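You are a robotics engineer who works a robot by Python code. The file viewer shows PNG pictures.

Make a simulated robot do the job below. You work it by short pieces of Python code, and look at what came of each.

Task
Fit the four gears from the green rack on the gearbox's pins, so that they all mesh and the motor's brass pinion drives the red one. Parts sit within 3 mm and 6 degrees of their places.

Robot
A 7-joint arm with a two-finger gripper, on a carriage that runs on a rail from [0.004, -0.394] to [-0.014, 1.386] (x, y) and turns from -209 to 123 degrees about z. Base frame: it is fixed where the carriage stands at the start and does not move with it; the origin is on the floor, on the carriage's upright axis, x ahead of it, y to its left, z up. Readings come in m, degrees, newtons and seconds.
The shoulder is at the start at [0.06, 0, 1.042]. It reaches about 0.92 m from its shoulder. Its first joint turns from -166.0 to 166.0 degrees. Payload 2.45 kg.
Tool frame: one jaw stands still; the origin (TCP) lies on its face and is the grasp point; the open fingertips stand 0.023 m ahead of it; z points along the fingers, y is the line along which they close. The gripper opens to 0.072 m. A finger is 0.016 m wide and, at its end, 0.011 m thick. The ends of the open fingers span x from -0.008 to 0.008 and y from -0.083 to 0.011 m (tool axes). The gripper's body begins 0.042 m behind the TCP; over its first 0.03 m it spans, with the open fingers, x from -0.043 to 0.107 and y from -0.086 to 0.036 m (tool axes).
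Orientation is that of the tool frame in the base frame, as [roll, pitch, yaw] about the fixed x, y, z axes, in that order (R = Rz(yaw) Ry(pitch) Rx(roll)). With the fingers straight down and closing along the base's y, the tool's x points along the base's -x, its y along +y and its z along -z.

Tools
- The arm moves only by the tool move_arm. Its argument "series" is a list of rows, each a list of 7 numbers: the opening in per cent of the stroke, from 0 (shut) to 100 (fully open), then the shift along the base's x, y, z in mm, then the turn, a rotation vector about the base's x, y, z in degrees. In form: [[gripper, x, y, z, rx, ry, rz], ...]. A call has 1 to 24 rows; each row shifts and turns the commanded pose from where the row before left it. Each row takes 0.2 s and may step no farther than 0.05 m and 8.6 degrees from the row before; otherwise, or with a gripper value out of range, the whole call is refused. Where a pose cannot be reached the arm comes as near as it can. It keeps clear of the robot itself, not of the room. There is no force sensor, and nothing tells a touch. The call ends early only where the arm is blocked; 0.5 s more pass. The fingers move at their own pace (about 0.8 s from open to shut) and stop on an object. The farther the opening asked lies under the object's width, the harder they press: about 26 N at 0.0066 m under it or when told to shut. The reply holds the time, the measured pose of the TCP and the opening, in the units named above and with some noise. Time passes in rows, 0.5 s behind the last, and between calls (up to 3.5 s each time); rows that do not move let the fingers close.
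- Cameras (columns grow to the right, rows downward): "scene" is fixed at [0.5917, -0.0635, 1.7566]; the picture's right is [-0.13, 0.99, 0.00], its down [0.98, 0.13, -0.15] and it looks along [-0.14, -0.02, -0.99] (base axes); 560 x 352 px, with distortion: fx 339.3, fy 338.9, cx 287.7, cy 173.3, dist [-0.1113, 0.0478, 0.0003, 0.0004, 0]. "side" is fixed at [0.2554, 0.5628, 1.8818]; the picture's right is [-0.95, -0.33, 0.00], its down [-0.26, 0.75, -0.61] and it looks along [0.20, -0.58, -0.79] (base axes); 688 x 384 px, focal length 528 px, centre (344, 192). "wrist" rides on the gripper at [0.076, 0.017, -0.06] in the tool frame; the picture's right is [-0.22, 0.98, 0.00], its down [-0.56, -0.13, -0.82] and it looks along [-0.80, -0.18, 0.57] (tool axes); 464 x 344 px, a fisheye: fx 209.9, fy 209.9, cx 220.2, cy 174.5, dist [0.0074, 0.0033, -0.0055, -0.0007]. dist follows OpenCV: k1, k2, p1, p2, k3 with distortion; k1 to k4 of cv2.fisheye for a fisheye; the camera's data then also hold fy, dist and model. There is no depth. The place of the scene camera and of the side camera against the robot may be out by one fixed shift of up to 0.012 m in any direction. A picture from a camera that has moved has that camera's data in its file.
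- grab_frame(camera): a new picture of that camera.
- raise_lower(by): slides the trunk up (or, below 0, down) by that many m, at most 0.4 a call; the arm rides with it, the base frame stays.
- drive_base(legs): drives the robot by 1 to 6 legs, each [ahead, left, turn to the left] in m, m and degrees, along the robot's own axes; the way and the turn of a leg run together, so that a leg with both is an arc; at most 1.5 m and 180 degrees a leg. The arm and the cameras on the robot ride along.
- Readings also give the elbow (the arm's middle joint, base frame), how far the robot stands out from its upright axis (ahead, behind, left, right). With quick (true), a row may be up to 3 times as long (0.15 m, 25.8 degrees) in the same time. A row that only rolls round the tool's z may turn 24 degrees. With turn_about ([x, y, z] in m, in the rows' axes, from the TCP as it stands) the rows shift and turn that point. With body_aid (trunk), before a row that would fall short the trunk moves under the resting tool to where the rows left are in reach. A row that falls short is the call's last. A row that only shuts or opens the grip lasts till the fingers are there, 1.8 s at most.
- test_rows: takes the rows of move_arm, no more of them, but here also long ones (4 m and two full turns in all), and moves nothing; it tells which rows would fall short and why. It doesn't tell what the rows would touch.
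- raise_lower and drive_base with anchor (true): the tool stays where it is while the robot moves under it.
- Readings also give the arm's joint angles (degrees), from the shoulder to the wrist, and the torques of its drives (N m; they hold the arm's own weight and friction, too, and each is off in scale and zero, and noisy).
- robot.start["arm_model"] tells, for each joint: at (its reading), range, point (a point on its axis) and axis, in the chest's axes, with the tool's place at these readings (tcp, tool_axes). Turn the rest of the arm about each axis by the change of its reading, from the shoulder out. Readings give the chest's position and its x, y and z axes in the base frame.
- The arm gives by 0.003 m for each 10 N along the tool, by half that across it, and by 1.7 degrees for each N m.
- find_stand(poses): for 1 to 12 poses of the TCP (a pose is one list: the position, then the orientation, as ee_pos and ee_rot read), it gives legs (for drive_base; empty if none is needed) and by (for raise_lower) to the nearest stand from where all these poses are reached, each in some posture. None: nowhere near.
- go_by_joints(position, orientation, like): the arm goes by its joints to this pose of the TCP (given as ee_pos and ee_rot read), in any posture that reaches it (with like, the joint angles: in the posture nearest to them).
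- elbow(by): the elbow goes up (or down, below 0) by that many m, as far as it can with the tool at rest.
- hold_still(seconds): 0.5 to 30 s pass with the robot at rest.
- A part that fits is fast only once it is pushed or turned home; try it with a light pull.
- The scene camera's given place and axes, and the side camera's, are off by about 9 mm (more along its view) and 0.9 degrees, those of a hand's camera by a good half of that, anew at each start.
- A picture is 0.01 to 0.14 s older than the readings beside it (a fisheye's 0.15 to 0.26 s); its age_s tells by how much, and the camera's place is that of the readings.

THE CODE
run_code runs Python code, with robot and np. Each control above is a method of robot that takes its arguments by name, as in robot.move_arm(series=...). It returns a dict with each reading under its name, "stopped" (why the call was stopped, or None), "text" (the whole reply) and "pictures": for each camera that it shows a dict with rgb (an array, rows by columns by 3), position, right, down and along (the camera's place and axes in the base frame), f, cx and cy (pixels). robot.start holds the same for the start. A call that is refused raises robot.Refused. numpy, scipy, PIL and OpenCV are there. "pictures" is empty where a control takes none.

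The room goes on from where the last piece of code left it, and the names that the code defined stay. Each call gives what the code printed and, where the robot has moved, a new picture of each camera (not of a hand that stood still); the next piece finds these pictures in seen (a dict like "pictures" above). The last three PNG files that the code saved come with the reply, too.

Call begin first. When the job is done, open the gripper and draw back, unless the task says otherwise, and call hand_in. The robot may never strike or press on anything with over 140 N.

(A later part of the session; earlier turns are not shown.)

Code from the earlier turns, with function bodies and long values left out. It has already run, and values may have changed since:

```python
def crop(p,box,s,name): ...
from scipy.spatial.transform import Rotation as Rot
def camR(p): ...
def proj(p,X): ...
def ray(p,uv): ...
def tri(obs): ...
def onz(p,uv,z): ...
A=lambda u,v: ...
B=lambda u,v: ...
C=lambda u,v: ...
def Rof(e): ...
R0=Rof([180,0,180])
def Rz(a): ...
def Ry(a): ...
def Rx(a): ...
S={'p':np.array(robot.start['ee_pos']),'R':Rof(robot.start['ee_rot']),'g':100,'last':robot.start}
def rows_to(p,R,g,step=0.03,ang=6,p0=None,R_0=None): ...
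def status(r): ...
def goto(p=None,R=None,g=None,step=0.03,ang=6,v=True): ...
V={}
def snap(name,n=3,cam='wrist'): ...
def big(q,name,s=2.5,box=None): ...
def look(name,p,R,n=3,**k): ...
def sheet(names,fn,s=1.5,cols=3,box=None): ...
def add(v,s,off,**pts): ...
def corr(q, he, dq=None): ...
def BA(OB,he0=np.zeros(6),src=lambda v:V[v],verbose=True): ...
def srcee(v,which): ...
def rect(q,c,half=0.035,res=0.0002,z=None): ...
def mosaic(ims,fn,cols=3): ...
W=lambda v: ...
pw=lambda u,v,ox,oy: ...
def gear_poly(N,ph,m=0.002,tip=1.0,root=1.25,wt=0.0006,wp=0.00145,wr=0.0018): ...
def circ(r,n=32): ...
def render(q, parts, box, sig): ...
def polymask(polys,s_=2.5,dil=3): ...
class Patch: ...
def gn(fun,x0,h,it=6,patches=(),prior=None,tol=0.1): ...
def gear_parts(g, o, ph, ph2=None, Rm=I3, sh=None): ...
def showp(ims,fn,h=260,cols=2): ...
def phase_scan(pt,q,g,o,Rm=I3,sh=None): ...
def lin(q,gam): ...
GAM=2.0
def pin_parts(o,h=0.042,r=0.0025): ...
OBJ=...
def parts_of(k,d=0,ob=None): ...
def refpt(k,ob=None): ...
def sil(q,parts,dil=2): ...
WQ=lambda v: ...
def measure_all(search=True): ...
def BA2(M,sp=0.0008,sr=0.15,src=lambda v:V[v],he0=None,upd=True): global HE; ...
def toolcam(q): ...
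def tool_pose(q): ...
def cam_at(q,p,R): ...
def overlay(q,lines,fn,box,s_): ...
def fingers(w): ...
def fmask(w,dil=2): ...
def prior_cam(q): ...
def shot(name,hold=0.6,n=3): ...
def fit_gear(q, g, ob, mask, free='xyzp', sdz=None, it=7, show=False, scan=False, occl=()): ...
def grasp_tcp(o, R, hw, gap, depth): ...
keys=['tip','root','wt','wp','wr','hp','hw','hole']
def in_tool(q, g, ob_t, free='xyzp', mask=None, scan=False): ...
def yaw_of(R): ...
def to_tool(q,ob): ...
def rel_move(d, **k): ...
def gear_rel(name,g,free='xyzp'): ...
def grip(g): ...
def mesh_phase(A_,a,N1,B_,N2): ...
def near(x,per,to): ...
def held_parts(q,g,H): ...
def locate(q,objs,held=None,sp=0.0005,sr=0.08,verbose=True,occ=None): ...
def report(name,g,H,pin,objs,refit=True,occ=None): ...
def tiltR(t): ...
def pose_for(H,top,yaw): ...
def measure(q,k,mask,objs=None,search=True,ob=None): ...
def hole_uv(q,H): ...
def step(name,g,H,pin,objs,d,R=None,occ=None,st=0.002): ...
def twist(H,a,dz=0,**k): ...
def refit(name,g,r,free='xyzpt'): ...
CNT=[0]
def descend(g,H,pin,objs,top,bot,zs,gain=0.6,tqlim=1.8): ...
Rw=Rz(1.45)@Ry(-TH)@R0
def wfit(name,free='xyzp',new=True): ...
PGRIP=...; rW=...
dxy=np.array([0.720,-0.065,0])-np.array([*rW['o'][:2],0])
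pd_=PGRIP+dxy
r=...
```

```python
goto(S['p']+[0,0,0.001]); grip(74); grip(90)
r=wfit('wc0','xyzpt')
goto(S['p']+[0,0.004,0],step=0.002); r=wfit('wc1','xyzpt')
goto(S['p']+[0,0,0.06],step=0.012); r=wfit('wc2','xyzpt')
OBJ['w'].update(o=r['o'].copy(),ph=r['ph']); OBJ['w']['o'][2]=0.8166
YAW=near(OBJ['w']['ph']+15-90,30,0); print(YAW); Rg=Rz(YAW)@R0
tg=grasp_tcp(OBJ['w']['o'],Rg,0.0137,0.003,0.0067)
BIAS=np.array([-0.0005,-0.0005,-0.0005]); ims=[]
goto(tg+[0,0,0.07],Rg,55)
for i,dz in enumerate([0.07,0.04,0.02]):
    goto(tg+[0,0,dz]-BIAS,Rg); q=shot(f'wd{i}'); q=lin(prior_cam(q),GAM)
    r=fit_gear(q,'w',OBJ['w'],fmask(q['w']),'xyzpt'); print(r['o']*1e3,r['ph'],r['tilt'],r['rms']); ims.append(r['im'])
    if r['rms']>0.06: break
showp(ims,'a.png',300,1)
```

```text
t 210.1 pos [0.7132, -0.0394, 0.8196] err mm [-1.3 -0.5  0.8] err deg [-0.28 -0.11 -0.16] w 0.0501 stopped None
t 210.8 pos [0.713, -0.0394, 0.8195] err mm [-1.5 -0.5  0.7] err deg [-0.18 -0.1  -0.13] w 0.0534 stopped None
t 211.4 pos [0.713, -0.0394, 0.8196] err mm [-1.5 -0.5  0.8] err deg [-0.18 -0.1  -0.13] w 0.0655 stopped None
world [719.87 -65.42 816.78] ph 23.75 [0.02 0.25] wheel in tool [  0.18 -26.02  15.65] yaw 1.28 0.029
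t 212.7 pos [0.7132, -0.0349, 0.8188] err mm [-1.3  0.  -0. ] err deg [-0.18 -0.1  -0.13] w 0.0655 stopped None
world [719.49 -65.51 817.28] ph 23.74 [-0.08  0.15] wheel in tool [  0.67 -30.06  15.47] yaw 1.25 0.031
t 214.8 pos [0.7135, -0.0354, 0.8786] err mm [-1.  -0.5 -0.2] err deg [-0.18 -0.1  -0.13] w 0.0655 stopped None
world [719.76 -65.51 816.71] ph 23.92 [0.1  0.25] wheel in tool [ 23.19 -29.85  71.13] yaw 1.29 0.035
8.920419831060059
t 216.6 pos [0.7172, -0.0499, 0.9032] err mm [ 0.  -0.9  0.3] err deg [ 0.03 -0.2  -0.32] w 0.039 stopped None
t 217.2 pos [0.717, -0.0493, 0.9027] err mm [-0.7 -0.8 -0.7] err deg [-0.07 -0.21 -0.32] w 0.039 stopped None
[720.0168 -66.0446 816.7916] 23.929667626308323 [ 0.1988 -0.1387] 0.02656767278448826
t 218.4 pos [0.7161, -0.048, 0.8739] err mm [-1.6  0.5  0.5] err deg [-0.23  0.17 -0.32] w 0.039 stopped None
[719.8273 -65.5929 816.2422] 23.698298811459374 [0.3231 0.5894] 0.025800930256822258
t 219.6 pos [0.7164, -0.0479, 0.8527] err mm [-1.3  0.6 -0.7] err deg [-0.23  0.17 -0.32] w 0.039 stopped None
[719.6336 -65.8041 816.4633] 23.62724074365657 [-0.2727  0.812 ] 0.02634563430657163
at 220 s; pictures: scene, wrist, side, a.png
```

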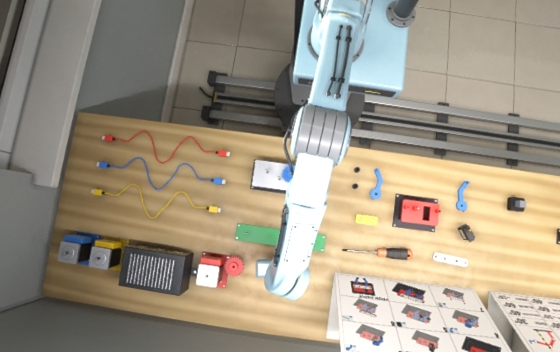

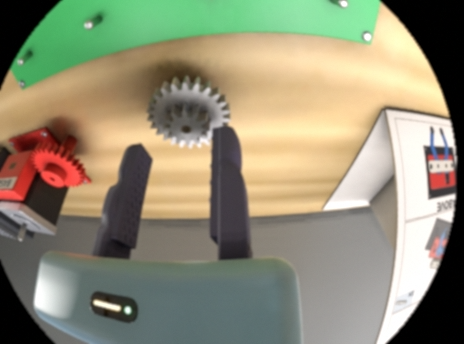

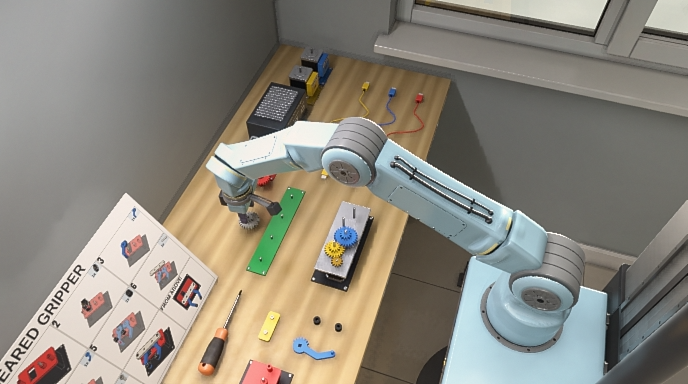

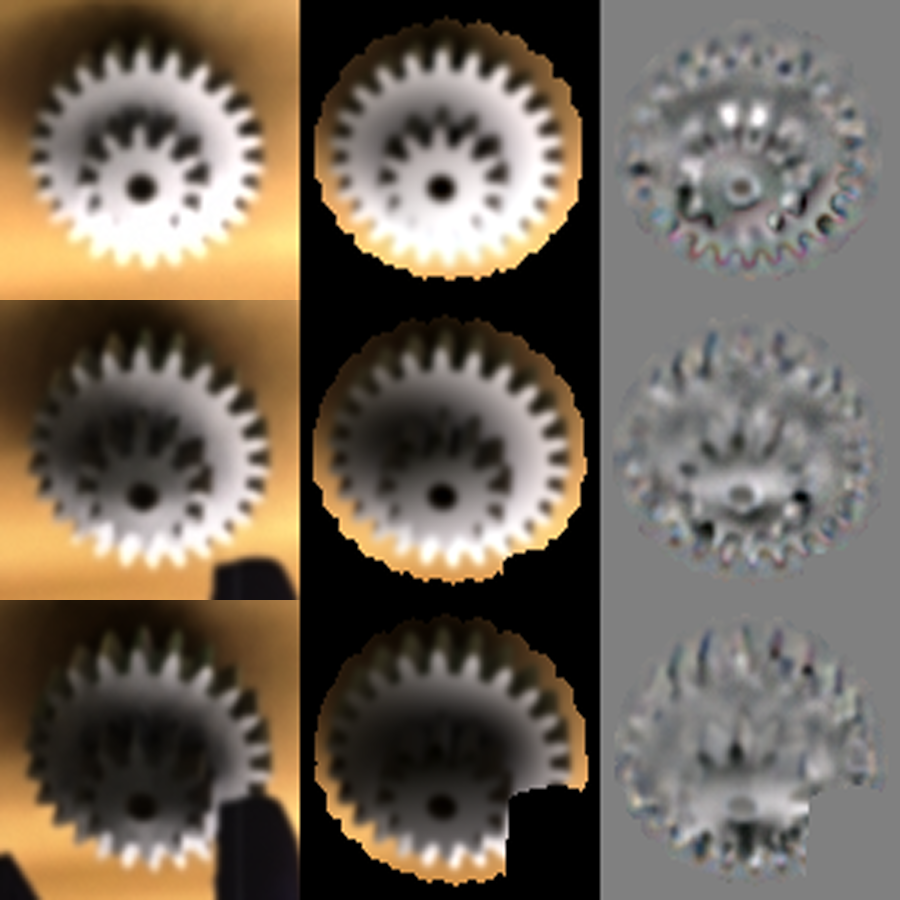

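```python
OBJ['w'].update(o=np.array([0.7198,-0.0657,0.8166]),ph=23.75)
r=in_tool(V['wd2'],'w',to_tool(V['wd2'],OBJ['w'])); print(r['o']*1e3,r['ph'])
rel_move(r['o']-np.array([0,-0.016,-0.0215]),step=0.006); r=gear_rel('wd3','w','xyzp'); print(to_tool(V['wd3'],OBJ['w'])['o']*1e3)
rel_move(r['o']-np.array([0,-0.0150,-0.0172]),step=0.002); r=gear_rel('wd4','w','xyzpt'); print(to_tool(V['wd4'],OBJ['w'])['o']*1e3)
showp([r['im']],'a.png',400,1); big('wd4','b.png',6,(110,70,290,220))
```

```text
[  0.4805 -17.4964 -36.1669] 14.923572814886072
t 221.2 pos [0.718, -0.0496, 0.8381] err mm [-0.4  0.3 -0.6] err deg [-0.23  0.17 -0.32] w 0.039 stopped None
in tool mm [ -0.36 -15.02 -21.56] ph 14.9 mod30 14.9 tilt [0. 0.] rms 0.023 w 0.039
[ -0.0821 -15.7484 -21.6677]
t 222.7 pos [0.7183, -0.0511, 0.8324] err mm [ 0.3 -1.1 -2. ] err deg [-0.23  0.17 -0.32] w 0.039 stopped None
in tool mm [ -0.42 -14.95 -16.88] ph 14.88 mod30 14.88 tilt [-0.04  0.52] rms 0.021 w 0.039
[ -0.3212 -14.9652 -16.3737]
at 223 s; pictures: scene, wrist, side, a.png, b.png
```

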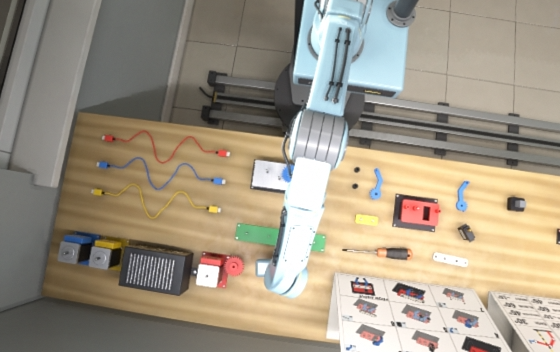

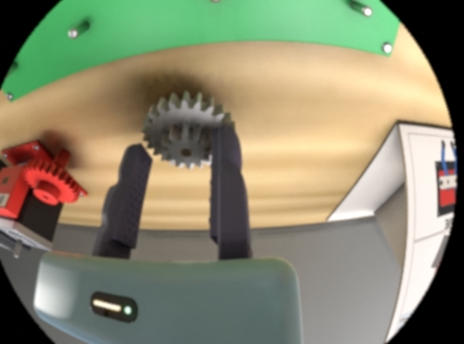

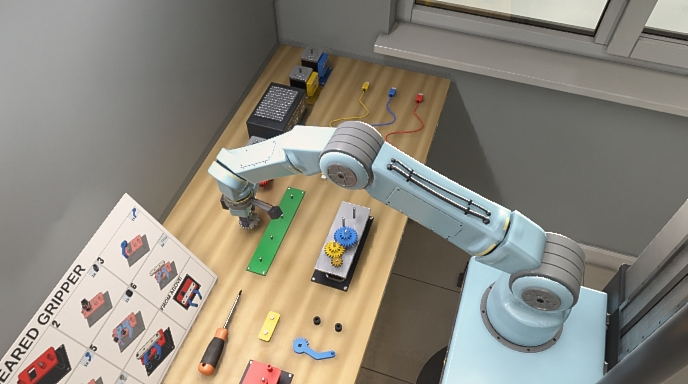

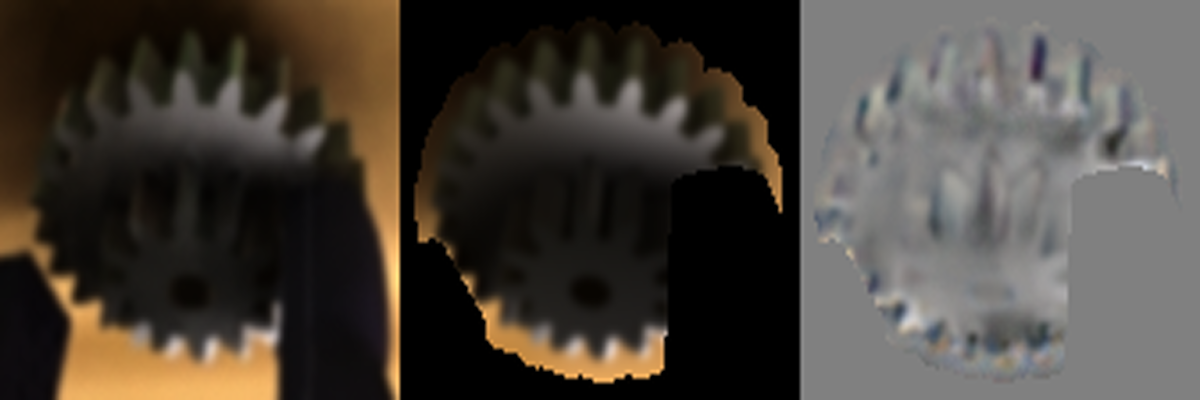

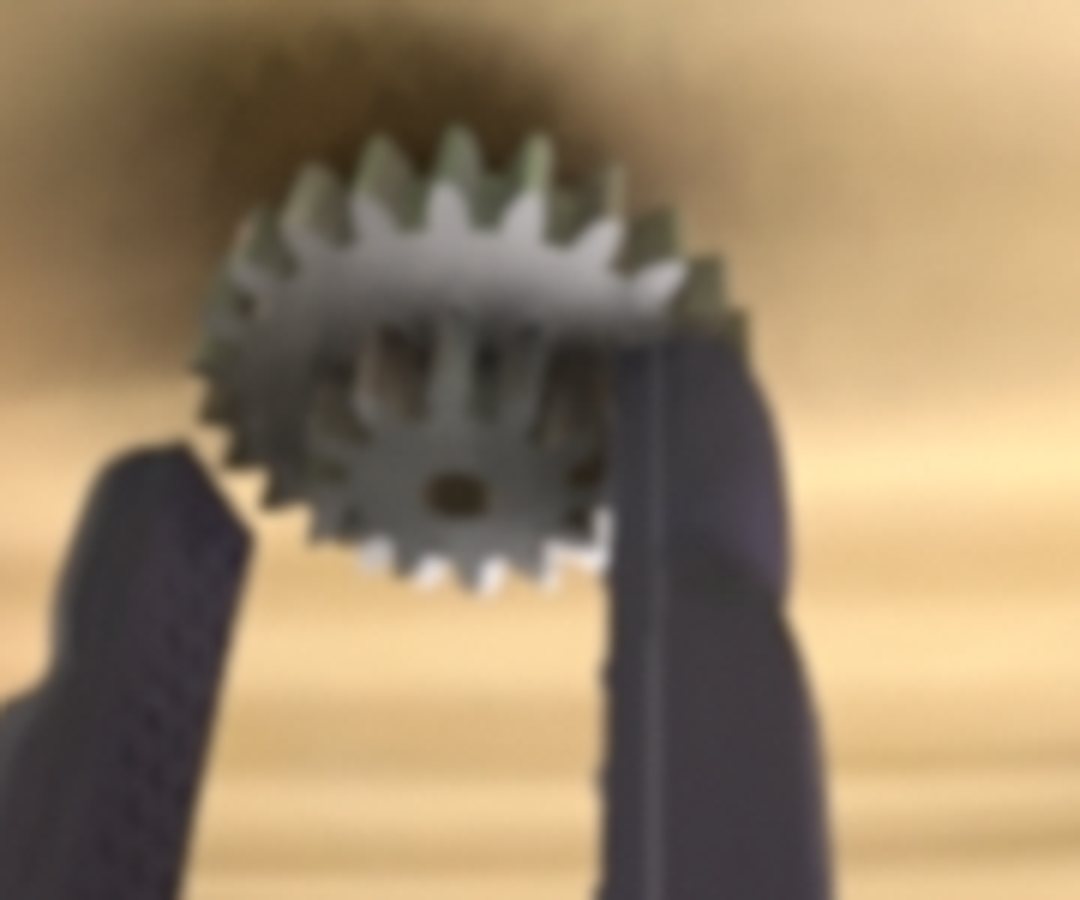

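```python
rel_move([-0.0002,-0.0009,-0.0002]); r=gear_rel('wd5','w','xyzpt')
if r['o'][1]<-0.0145: rel_move([0,r['o'][1]+0.014,0]); r=gear_rel('wd5b','w','xyzpt')
if abs(r['tilt']).max()<1.2:
    grip(45); grip(22); rb=refit('wd6','w',r)
    rel_move([0,0,0.012],step=0.004); rb2=refit('wd7','w',rb)
    rel_move([0,0,0.04],step=0.01); rb3=refit('wd8','w',rb)
    goto([0.70,-0.06,0.95],Rz(75)@R0); rb4=refit('wd9','w',rb)
    showp([rb['im'],rb2['im'],rb3['im'],rb4['im']],'a.png',300,2)
```

```text
t 223.8 pos [0.7178, -0.0524, 0.8338] err mm [-0.2 -1.5 -0.4] err deg [-0.23  0.17 -0.32] w 0.039 stopped None
in tool mm [  0.34 -13.87 -16.67] ph 14.98 mod30 14.98 tilt [0.03 0.88] rms 0.018 w 0.039
t 225.0 pos [0.7178, -0.0523, 0.8338] err mm [-0.2 -1.4 -0.4] err deg [-0.23  0.17 -0.32] w 0.0317 stopped None
t 225.6 pos [0.7178, -0.0523, 0.8338] err mm [-0.2 -1.4 -0.4] err deg [-0.23  0.17 -0.32] w 0.026 stopped None
in hand [  0.43 -13.44 -16.79] 14.79 [0.13 1.21] 0.02 w 0.026
t 227.1 pos [0.7166, -0.0509, 0.845] err mm [-1.4  0.  -1.2] err deg [-0.23  0.17 -0.32] w 0.026 stopped None
in hand [  0.36 -13.37 -16.74] 14.82 [0.16 1.26] 0.021 w 0.026
t 228.9 pos [0.7159, -0.0514, 0.8851] err mm [-2.1 -0.5 -1.1] err deg [-0.23  0.17 -0.32] w 0.026 stopped None
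in hand [  0.57 -13.52 -16.98] 14.81 [0.41 0.87] 0.024 w 0.026
t 232.3 pos [0.6998, -0.061, 0.9476] err mm [-0.2 -1.  -2.4] err deg [ 0.07 -0.12 -0.3 ] w 0.026 stopped None
in hand [  0.43 -13.44 -16.79] 14.79 [0. 0.] 0.036 w 0.026
at 233 s; pictures: scene, wrist, side, a.png
```

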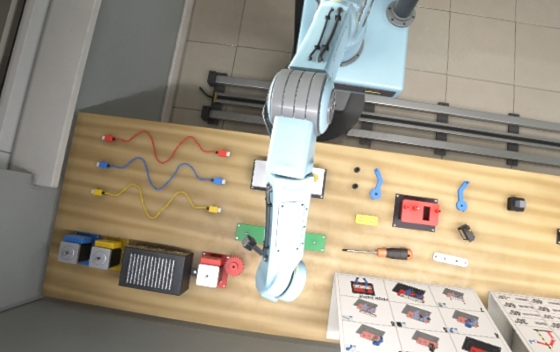

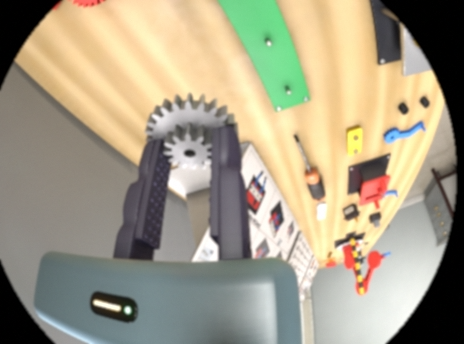

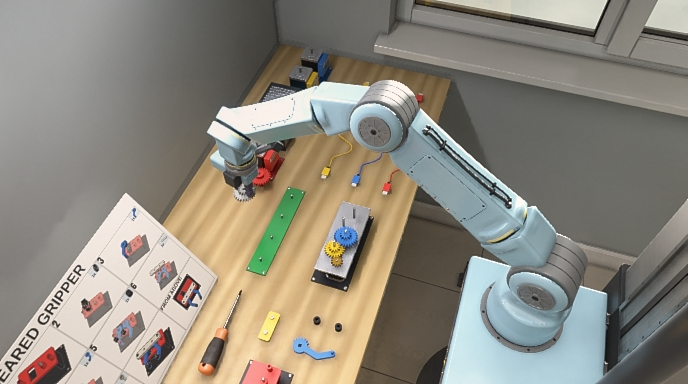

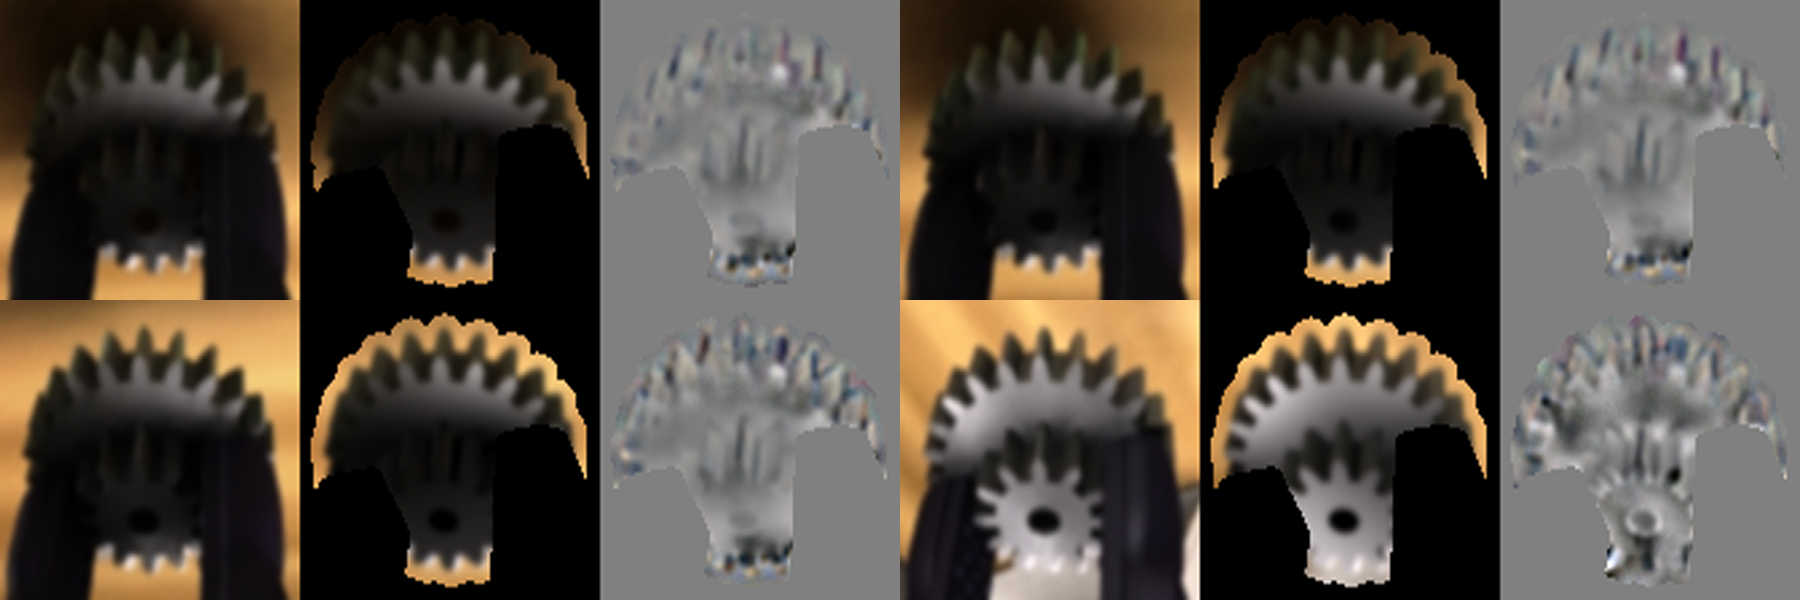

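```python
for init in ([0,0,0],[0.0005,0.0002,-0.0005],[-0.0005,-0.0002,0.0005]):
    r=in_tool(V['wd9'],'w',dict(o=rb['o']+init,ph=15.1,R=tiltR([0.3,0.0])),'xyzpt'); print((r['o']*1e3).round(2),round(r['ph'],2),Rot.from_matrix(r['R']).as_rotvec(degrees=True).round(2),round(r['rms'],4))
H=dict(o=np.array([0.0004,-0.01342,-0.01675]),ph=14.9,R=tiltR([0.3,0.05]),len=0.036)
print(hole_uv(V['wd9'],H))
OBJ['b']['ph']=123.22
b=mesh_phase(OBJ[2]['o'],OBJ['b']['ph'],12,OBJ[3]['o'],24); YAW=near(b-H['ph'],15,75); PHT=YAW+H['ph']; print(b,YAW,PHT)
BIAS=np.array([-0.0013,-0.0006,-0.0003])
p,R=pose_for(H,[*OBJ[3]['o'][:2],0.936],YAW+0.2); goto(p-BIAS,R)
STAT=['p',1,2,3,4,'y','b','r']
report('we0','w',H,3,STAT,False)
p,R=pose_for(H,[*OBJ[3]['o'][:2],0.912],YAW+0.2); goto(p-BIAS,R,step=0.007)
top,bot,ph=report('we1','w',H,3,STAT,False); print(hole_uv(V['we1'],H))
big('we1','a.png',4,(60,0,400,260)); showp([m['im'] for m in S['qq']['M'].values()],'b.png',200,2)
```

```text
[  0.44 -13.4  -16.8 ] 14.99 [ 0.18  0.25 -0.  ] 0.0308
[  0.62 -13.45 -16.97] 14.94 [ 0.03  0.17 -0.  ] 0.0309
[  0.46 -13.45 -16.83] 14.91 [ 0.12  0.19 -0.  ] 0.0306
[ 0.2078 -0.3064]
0.8639080279395586 75.96390802793955 90.86390802793956
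t 234.9 pos [0.4717, -0.1019, 0.9529] err mm [-0.9 -0.3 -0.1] err deg [ 0.12 -0.13 -0.46] w 0.026 stopped None
  locate: shift [ 0.23 -0.56 -0.3 ] sd [0.26 0.27 0.37] true-cmd [-0.86 -1.72 -0.97] res {'p': [-0.08, -0.33], 3: [0.01, 0.38], 4: [-0.05, -0.34], 'b': [0.1, 0.17]}
  top-pin [ 0.44 -1.21 65.35] bottom-pin [ 0.49 -1.16 29.35] top z 935.35 axis deg [-0.08 -0.08] phase 90.55
t 236.6 pos [0.4708, -0.1026, 0.9278] err mm [-1.8 -1.  -1.2] err deg [ 0.15 -0.04 -0.36] w 0.026 stopped None
  locate: shift [ 0.24 -0.46  0.04] sd [0.26 0.25 0.35] true-cmd [-0.75 -1.89 -0.95] res {'p': [-0.09, -0.4], 3: [0.12, 0.05], 4: [-0.0, 0.09], 'b': [0.07, 0.18]}
  top-pin [ 0.55 -1.37 41.37] bottom-pin [ 0.59 -1.33  5.37] top z 911.37 axis deg [-0.07 -0.07] phase 90.6
[-0.2986 -0.4281]
at 237 s; pictures: scene, wrist, side, a.png, b.png
```

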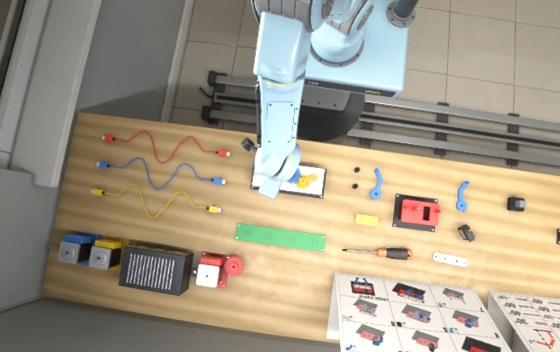

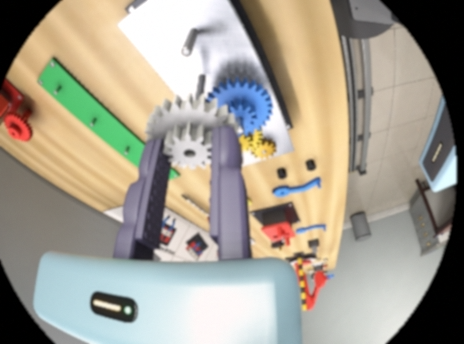

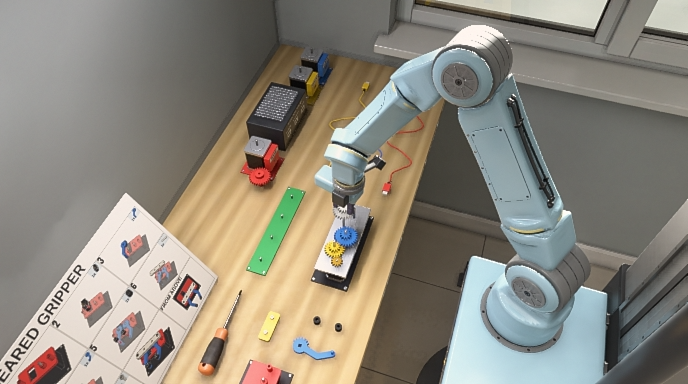

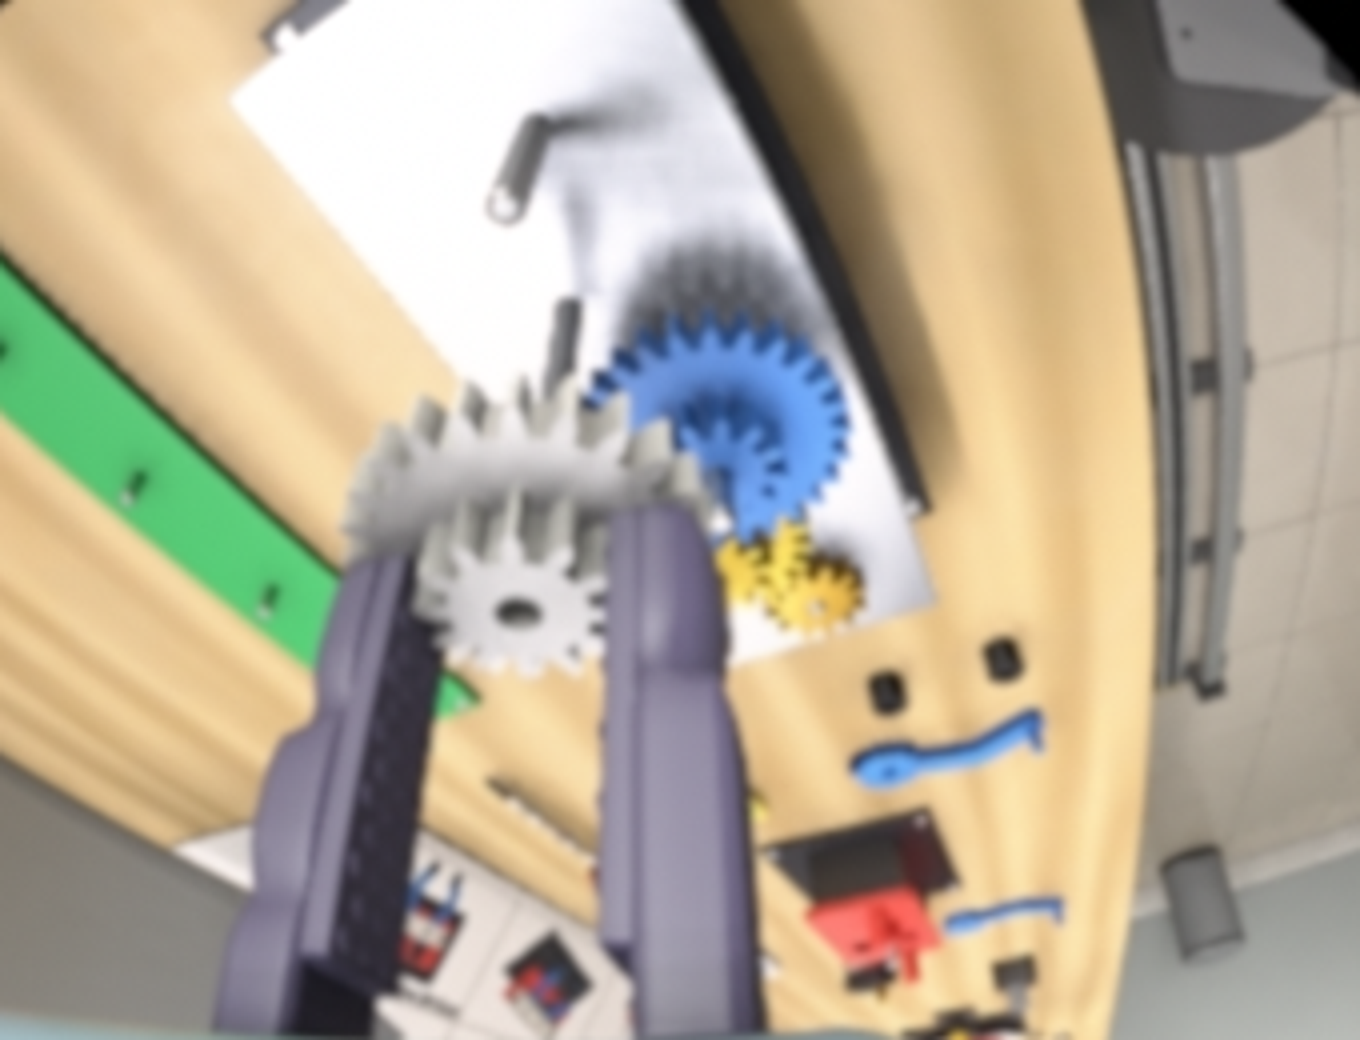

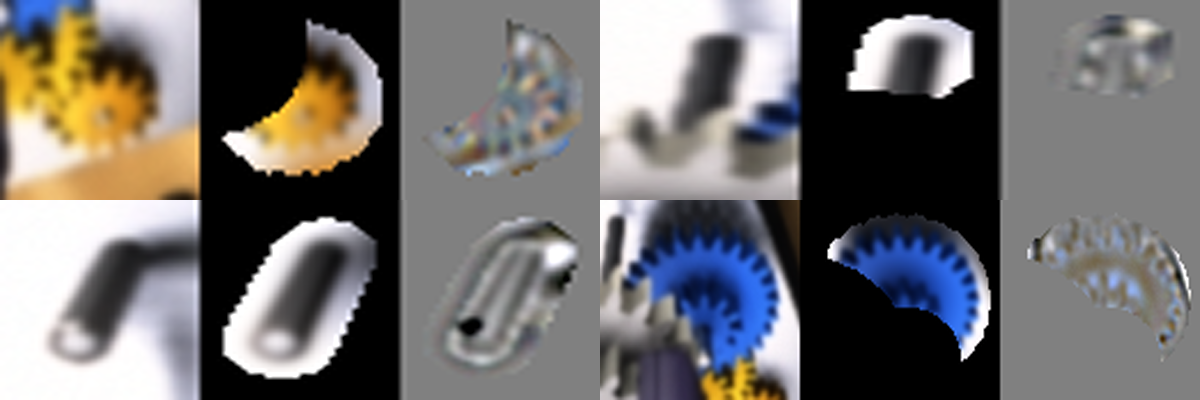

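```python
H['R']=tiltR([0.2,0.15])
twist(H,0.3)
top,bot,ph=step('we2','w',H,3,STAT,[-0.5,1.2,-1.5])
top,bot,ph,ok=descend('w',H,3,STAT,top,bot,[1.5])
if np.linalg.norm((bot-OBJ[3]['o'])[:2])<0.0005:
    top,bot,ph,ok=descend('w',H,3,STAT,top,bot,[2,2.5,3,5])
```

```text
t 237.5 pos [0.4709, -0.1028, 0.9281] err mm [-1.7 -1.2 -0.9] err deg [-0.05  0.01 -0.46] w 0.026 stopped None
t 238.2 pos [0.4716, -0.101, 0.9258] err mm [-0.5 -0.6 -1.7] err deg [ 0.05 -0.01 -0.26] w 0.026 stopped None
  locate: shift [ 0.21 -0.63  0.01] sd [0.26 0.24 0.35] true-cmd [-1.01 -1.7  -1.02] res {'p': [-0.17, -0.39], 3: [0.2, 0.14], 4: [0.0, 0.1], 'b': [0.06, 0.19]}
  top-pin [-0.19  0.04 39.81] bottom-pin [-0.07 -0.01  3.81] top z 909.81 axis deg [-0.19  0.09] phase 91.1
  hole px [-0.29 -0.43] tq [0.3, -17.69, 0.78, -7.79, -0.15, -0.1, 0.05]
t 239.3 pos [0.4725, -0.1012, 0.9239] err mm [ 0.4 -0.8 -2.1] err deg [ 0.05 -0.01 -0.26] w 0.026 stopped None
  locate: shift [-0.16 -0.46 -0.08] sd [0.26 0.24 0.36] true-cmd [-0.86 -1.67 -1.16] res {'p': [-0.12, -0.38], 3: [0.13, 0.07], 4: [-0.01, 0.08], 'b': [0.01, 0.29]}
  top-pin [-0.03  0.09 38.14] bottom-pin [0.03 0.06 2.14] top z 908.14 axis deg [-0.08  0.06] phase 91.11
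  hole px [-0.28 -0.43] tq [0.14, -17.68, 0.86, -7.84, -0.14, -0.1, 0.02]
t 240.5 pos [0.4718, -0.1018, 0.9232] err mm [-0.3 -1.3 -0.8] err deg [ 0.05 -0.01 -0.26] w 0.026 stopped None
  locate: shift [ 0.19 -0.34  0.1 ] sd [0.26 0.24 0.35] true-cmd [-0.88 -1.77 -0.74] res {'p': [-0.11, -0.38], 3: [0.13, -0.06], 4: [0.0, -0.21], 'b': [0.03, 0.18]}
  top-pin [-0.07 -0.05 36.56] bottom-pin [-0.02 -0.08  0.56] top z 906.56 axis deg [-0.08  0.06] phase 91.08
  hole px [-0.29 -0.43] tq [0.13, -17.71, 0.67, -7.71, -0.14, -0.07, 0.05]
t 241.8 pos [0.4725, -0.102, 0.9206] err mm [ 0.4 -1.6 -0.9] err deg [ 0.05 -0.01 -0.26] w 0.026 stopped None
  locate: shift [-0.17 -0.17  0.16] sd [0.26 0.24 0.34] true-cmd [-0.81 -1.71 -0.47] res {'p': [-0.13, -0.44], 3: [0.17, 0.01], 4: [0.0, -0.07], 'b': [-0.03, 0.14]}
  top-pin [ 0.03  0.06 34.34] bottom-pin [ 0.09  0.01 -1.66] top z 904.33 axis deg [-0.1   0.09] phase 91.11
  hole px [-0.28 -0.42] tq [0.27, -17.68, 0.71, -7.86, -0.14, -0.1, 0.03]
t 243.1 pos [0.4716, -0.1025, 0.917] err mm [-0.5 -2.1 -1.5] err deg [ 0.05 -0.01 -0.26] w 0.026 stopped None
  locate: shift [ 0.15 -0.13  0.16] sd [0.25 0.24 0.33] true-cmd [-0.77 -1.86 -0.54] res {'p': [-0.06, -0.36], 3: [0.13, -0.35], 4: [-0.01, -0.07], 'b': [0.03, 0.15]}
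  top-pin [ 0.   -0.09 31.27] bottom-pin [ 0.06 -0.13 -4.73] top z 901.26 axis deg [-0.08  0.05] phase 91.06
  hole px [-0.28 -0.44] tq [0.07, -18.06, 0.82, -7.47, -0.17, -0.05, 0.03]
t 244.4 pos [0.4717, -0.101, 0.9131] err mm [-0.3 -0.7 -0.4] err deg [ 0.05 -0.01 -0.26] w 0.026 stopped None
  locate: shift [-0.02 -0.65 -0.24] sd [0.25 0.23 0.34] true-cmd [-0.59 -1.73 -0.35] res {'p': [-0.05, -0.26], 3: [0.29, -0.39], 4: [-0.01, 0.44], 'b': [0.04, 0.43]}
  top-pin [ 0.17  0.12 26.47] bottom-pin [ 0.25  0.08 -9.53] top z 896.46 axis deg [-0.14  0.07] phase 91.12
  hole px [-0.26 -0.43] tq [0.24, -18.36, 0.74, -7.54, -0.15, -0.07, 0.03]
at 245 s; pictures: scene, wrist, side
```

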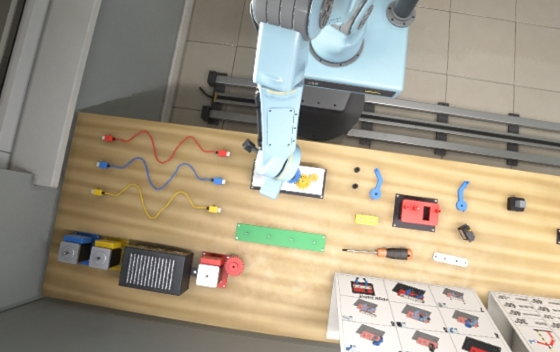

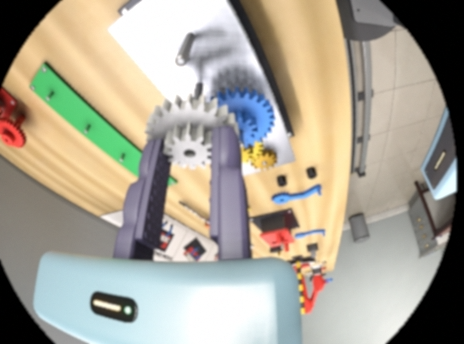

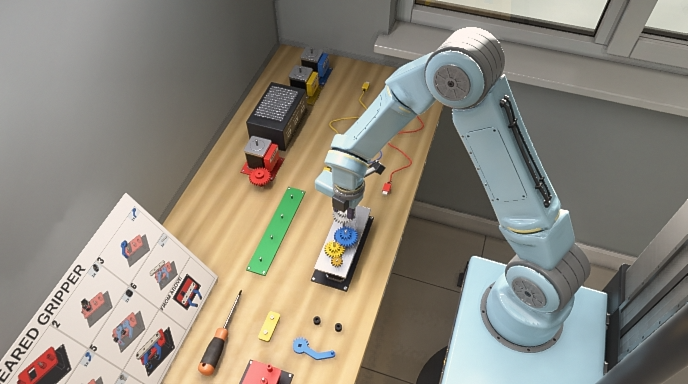

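```python
twist(H,-0.2)
top,bot,ph,ok=descend('w',H,3,STAT,top,bot,[7,6,6,3,2.5,2.5,2],gain=0.4)
print(ok,top)
```

```text
t 245.3 pos [0.4717, -0.101, 0.9134] err mm [-0.3 -0.7 -0.1] err deg [ 0.05 -0.01 -0.06] w 0.026 stopped None
t 246.2 pos [0.4717, -0.1017, 0.9054] err mm [-0.2 -1.4 -1.1] err deg [ 0.05 -0.01 -0.06] w 0.026 stopped None
  locate: shift [ 0.36 -0.52 -0.23] sd [0.25 0.23 0.32] true-cmd [-0.47 -1.88 -0.71] res {'p': [-0.01, -0.25], 4: [-0.01, 0.22], 'b': [0.19, 0.29]}
  top-pin [ 0.18 -0.01 19.09] bottom-pin [  0.23  -0.05 -16.91] top z 889.09 axis deg [-0.08  0.06] phase 91.1
  hole px [-0.26 -0.43] tq [0.07, -18.22, 0.84, -7.2, -0.18, -0.05, 0.01]
t 247.7 pos [0.4723, -0.1001, 0.9004] err mm [ 0.5  0.2 -0.1] err deg [ 0.05 -0.01 -0.06] w 0.026 stopped None
  locate: shift [-0.17 -0.72 -0.25] sd [0.25 0.22 0.32] true-cmd [-0.31 -1.52 -0.47] res {'p': [-0.13, -0.39], 4: [0.02, 0.44], 'b': [0.09, 0.32]}
  top-pin [ 0.26  0.36 13.34] bottom-pin [  0.33   0.31 -22.66] top z 883.33 axis deg [-0.11  0.07] phase 91.12
  hole px [-0.24 -0.43] tq [0.27, -18.62, 0.7, -7.35, -0.15, -0.08, 0.04]
t 249.2 pos [0.4719, -0.1014, 0.8949] err mm [ 0.2 -1.   0.4] err deg [ 0.05 -0.01 -0.06] w 0.0256 stopped None
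  locate: shift [ 0.39 -0.38 -0.12] sd [0.25 0.22 0.31] true-cmd [-0.14 -1.32 -0.49] res {'p': [-0.02, -0.65], 4: [-0.02, 0.34], 'b': [0.24, 0.19]}
  top-pin [0.29 0.44 7.32] bottom-pin [  0.37   0.39 -28.68] top z 877.32 axis deg [-0.12  0.07] phase 91.09
  hole px [-0.25 -0.41] tq [0.39, -18.46, 0.76, -7.29, -0.16, -0.11, 0.03]
t 250.4 pos [0.472, -0.101, 0.8912] err mm [ 0.4 -0.4 -0.3] err deg [ 0.05 -0.01 -0.06] w 0.0261 stopped None
  locate: shift [ 0.07 -0.53 -0.41] sd [0.2  0.21 0.29] true-cmd [ 0.01 -1.37 -0.7 ] res {'p': [-0.03, -0.28], 4: [-0.04, 0.31], 'b': [0.24, 0.57], 'r': [0.13, 0.02]}
  top-pin [0.28 0.21 4.09] bottom-pin [  0.31   0.15 -31.91] top z 874.09 axis deg [-0.06  0.09] phase 91.05
  hole px [-0.42 -0.05] tq [0.07, -18.66, 0.66, -6.87, -0.14, -0.09, 0.0]
t 251.8 pos [0.472, -0.102, 0.8882] err mm [ 0.6 -1.3 -0.8] err deg [ 0.05 -0.01 -0.06] w 0.0261 stopped None
  locate: shift [-0.03  0.04 -0.11] sd [0.2  0.21 0.28] true-cmd [ 0.1  -1.16 -0.78] res {'p': [-0.03, -0.46], 4: [-0.09, 0.18], 'b': [0.26, 0.28], 'r': [0.08, -0.08]}
  top-pin [0.26 0.37 1.53] bottom-pin [  0.35   0.32 -34.47] top z 871.53 axis deg [-0.13  0.09] phase 91.07
  hole px [-1.34  1.02] tq [0.24, -18.71, 0.85, -6.94, -0.15, -0.06, 0.06]
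t 253.1 pos [0.4724, -0.1, 0.8849] err mm [ 1.1  0.8 -1.6] err deg [ 0.05 -0.01 -0.06] w 0.0261 stopped None
  locate: shift [ 0.29 -0.65  0.2 ] sd [0.25 0.22 0.32] true-cmd [ 0.16 -1.01 -0.48] res {'p': [0.04, -0.16], 4: [0.05, 0.47], 'r': [0.38, 0.03]}
  top-pin [ 0.18  0.4  -0.67] bottom-pin [  0.24   0.36 -36.67] top z 869.32 axis deg [-0.1   0.07] phase 91.11
  hole px [ 0.47 -1.  ] tq [0.18, -18.77, 0.82, -7.02, -0.15, -0.03, 0.02]
t 254.3 pos [0.4722, -0.1014, 0.8854] err mm [ 1.  -0.5  0.9] err deg [ 0.12 -0.13  0.14] w 0.0261 stopped None
  locate: shift [-0.42  0.11 -0.04] sd [0.25 0.22 0.31] true-cmd [-0.23 -0.99  0.56] res {'p': [0.05, -0.04], 4: [-0.05, 0.44], 'r': [0.49, 0.02]}
  top-pin [-0.27  0.32 -1.61] bottom-pin [ -0.15   0.33 -37.61] top z 868.39 axis deg [-0.2  -0.02] phase 91.2
  hole px [ 1.87 -0.51] tq [0.8, -18.22, 0.36, -5.46, -0.18, 0.23, 0.03]
True [ 0.4842 -0.1047  0.8684]
at 255 s; pictures: scene, wrist, side
```

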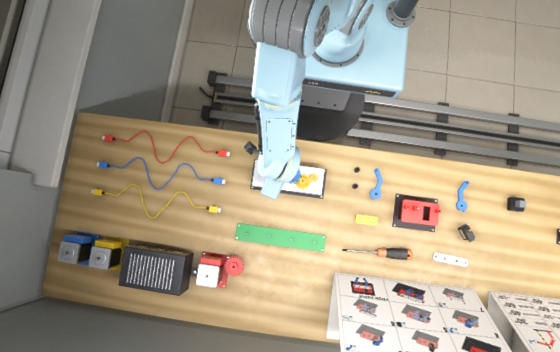

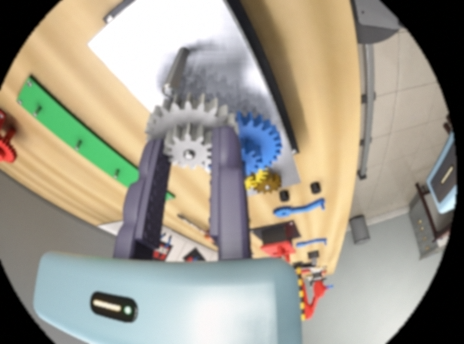

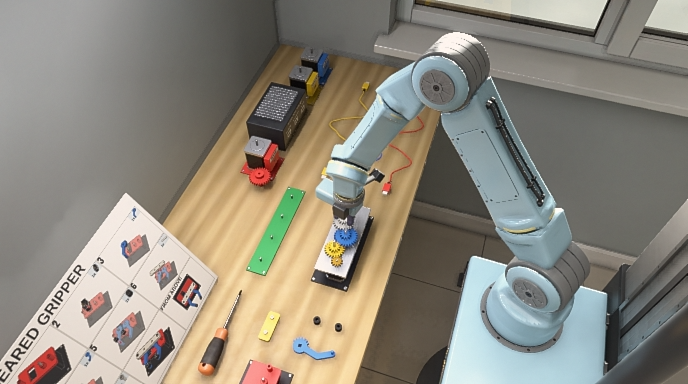

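```python
last=f'd{CNT[0]}'
ims=[]
for v in ('we1',f'd{CNT[0]-5}',f'd{CNT[0]-3}',f'd{CNT[0]-1}',last):
    r=in_tool(V[v],'w',dict(o=H['o'],ph=H['ph']),'xyzpt'); print(v,(r['o']*1e3).round(2),round(r['ph'],2),r['tilt'].round(2),round(r['rms'],3)); ims.append(r['im'])
sheet([f'd{CNT[0]-1}',last],'a.png',5,2,(130,30,310,200))
sd=snap('sd2',5,'side'); crop(sd,(305,180,385,280),10,'b.png')
```

```text
we1 [ -0.01 -13.48 -16.3 ] 14.89 [0.89 0.57] 0.047
d22 [ -0.   -13.36 -16.28] 14.91 [0.6 0.4] 0.044
d24 [  0.26 -13.36 -16.45] 15.18 [0.41 0.02] 0.041
d26 [  0.48 -13.46 -16.78] 15.04 [0.54 0.49] 0.04
d27 [  0.48 -13.44 -16.71] 15.16 [0.58 0.18] 0.045
at 255 s; pictures: a.png, b.png
```

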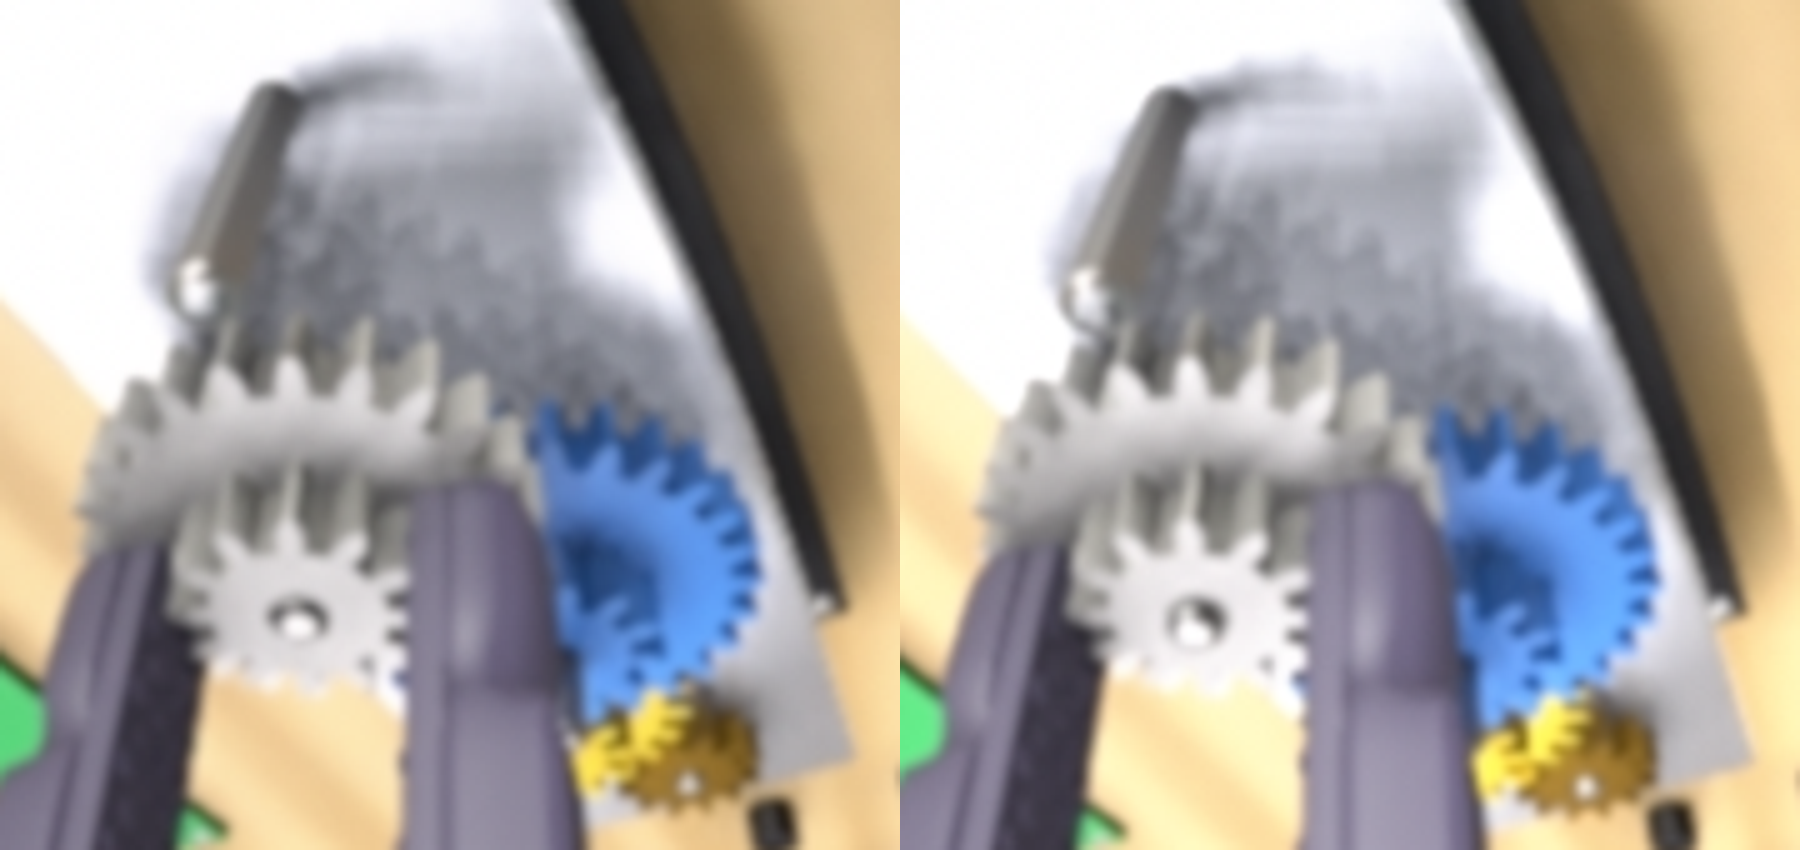

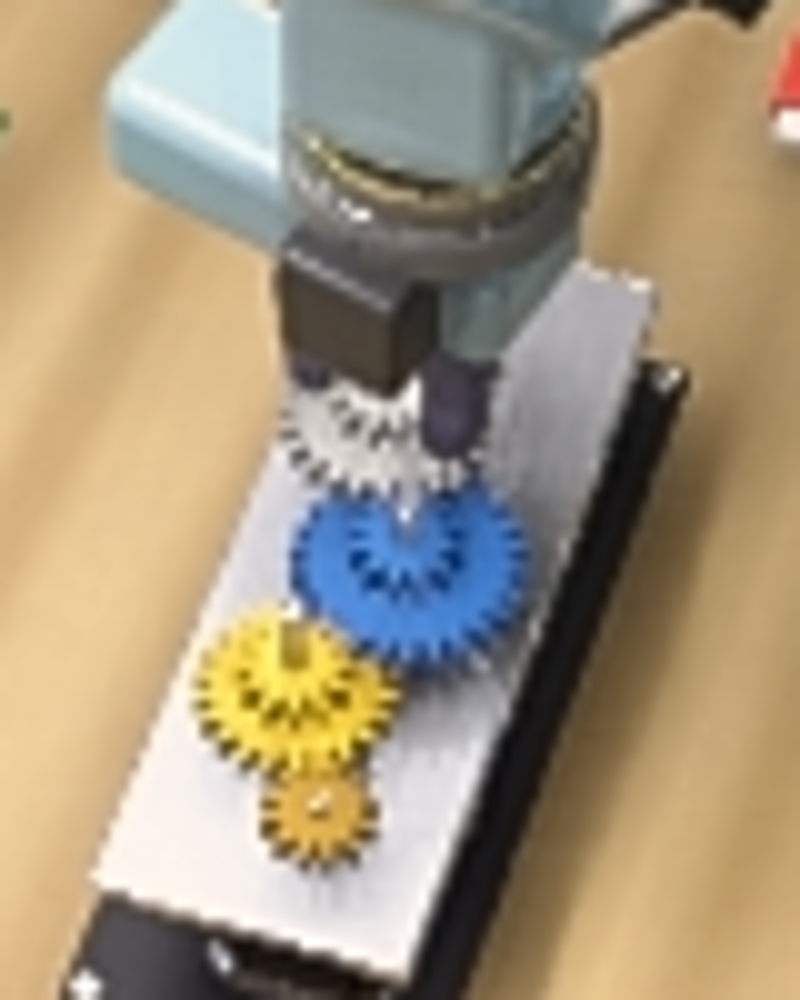

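```python
top,bot,ph=step('we3','w',H,3,STAT,[0.6,0.6,0])
top,bot,ph=step('we4','w',H,3,STAT,[0,0,-0.8])
grip(48); q=shot('we5'); r=in_tool(q,'w',dict(o=H['o']+[0,-0.0003,-0.0005],ph=H['ph']),'xyzpt'); print((r['o']*1e3).round(2),round(r['ph'],2),r['tilt'].round(2),round(r['rms'],3))
rel_move([0,0.0015,0]); rel_move([0,0,0.045],step=0.01)
OBJ['w'].update(o=np.array([*OBJ[3]['o'][:2],0.8666]),ph=91.1,on=1); OBJ[3]['h']=0.0035
look('we6',[0.50,-0.08,0.925],Rz(-20)@R0)
OCC=['p',1,2,3,4,'b','y','w']
qq=locate(V['we6'],['p',1,4,'y','b'],occ=OCC)
r=fit_gear(qq,'w',OBJ['w'],fmask(qq['w']),'xyzpt',occl=[parts_of(3),parts_of(2)]); print(r['o']*1e3,r['ph'],r['tilt'],r['rms'])
r2=fit_gear(qq,'w',OBJ['w'],fmask(qq['w']),'zp',occl=[parts_of(3),parts_of(2)]); print(r2['o']*1e3,r2['ph'],r2['tilt'],r2['rms'])
big('we6','a.png',6,(90,0,330,170)); showp([r['im'],r2['im']],'b.png',400,1)
```

```text
t 255.3 pos [0.4704, -0.1011, 0.8834] err mm [-1.4 -0.8 -1.1] err deg [ 0.05 -0.01 -0.16] w 0.0261 stopped None
  locate: shift [ 0.3  -0.66  0.02] sd [0.24 0.22 0.32] true-cmd [-0.9  -1.67 -0.4 ] res {'p': [-0.03, -0.09], 4: [0.07, 0.19], 'r': [0.07, 0.18]}
  top-pin [-0.37  0.19 -2.58] bottom-pin [ -0.28   0.16 -38.58] top z 867.41 axis deg [-0.13  0.04] phase 91.04
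  hole px [ 1.45 -0.1 ] tq [0.02, -18.7, 0.62, -6.4, -0.13, 0.0, 0.03]
t 256.2 pos [0.4704, -0.1011, 0.8835] err mm [-1.4 -0.8 -0.2] err deg [ 0.05 -0.01 -0.16] w 0.0261 stopped None
  locate: shift [ 0.31 -0.6   0.19] sd [0.24 0.22 0.32] true-cmd [-0.88 -1.61  0.33] res {'p': [-0.08, -0.11], 4: [0.07, 0.04], 'r': [0.11, 0.09]}
  top-pin [-0.35  0.26 -2.65] bottom-pin [ -0.26   0.24 -38.65] top z 867.34 axis deg [-0.15  0.03] phase 91.04
  hole px [ 1.52 -0.03] tq [0.28, -18.63, 0.51, -6.68, -0.14, -0.07, 0.01]
t 257.8 pos [0.4716, -0.1007, 0.8835] err mm [-0.2 -0.4 -0.2] err deg [ 0.05 -0.01 -0.16] w 0.0345 stopped None
[  0.72 -14.04 -16.3 ] 14.89 [0.46 0.6 ] 0.041
t 258.9 pos [0.4699, -0.1017, 0.8812] err mm [-0.4 -1.7 -2.5] err deg [ 0.05 -0.01 -0.16] w 0.0345 stopped None
t 260.3 pos [0.4696, -0.1015, 0.9288] err mm [-0.5 -1.6  0.1] err deg [ 0.02 -0.11  0.04] w 0.0345 stopped None
t 264.2 pos [0.5011, -0.081, 0.9246] err mm [ 1.1 -1.  -0.4] err deg [-0.19  0.07 -0.1 ] w 0.0345 stopped None
  locate: shift [ 0.27 -0.06 -0.41] sd [0.21 0.21 0.37] true-cmd [ 0.87 -0.8  -0.39] res {4: [-0.03, -0.07], 'y': [0.33, -0.03], 'b': [-0.06, 0.13]}
[ 484.9109 -105.2876  866.318 ] 91.25292752075302 [-0.1558  0.0527] 0.04177320651238984
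[ 484.496  -104.9947  866.957 ] 91.0699810670337 [0. 0.] 0.04351444851524504
at 265 s; pictures: scene, wrist, side, a.png, b.png
```

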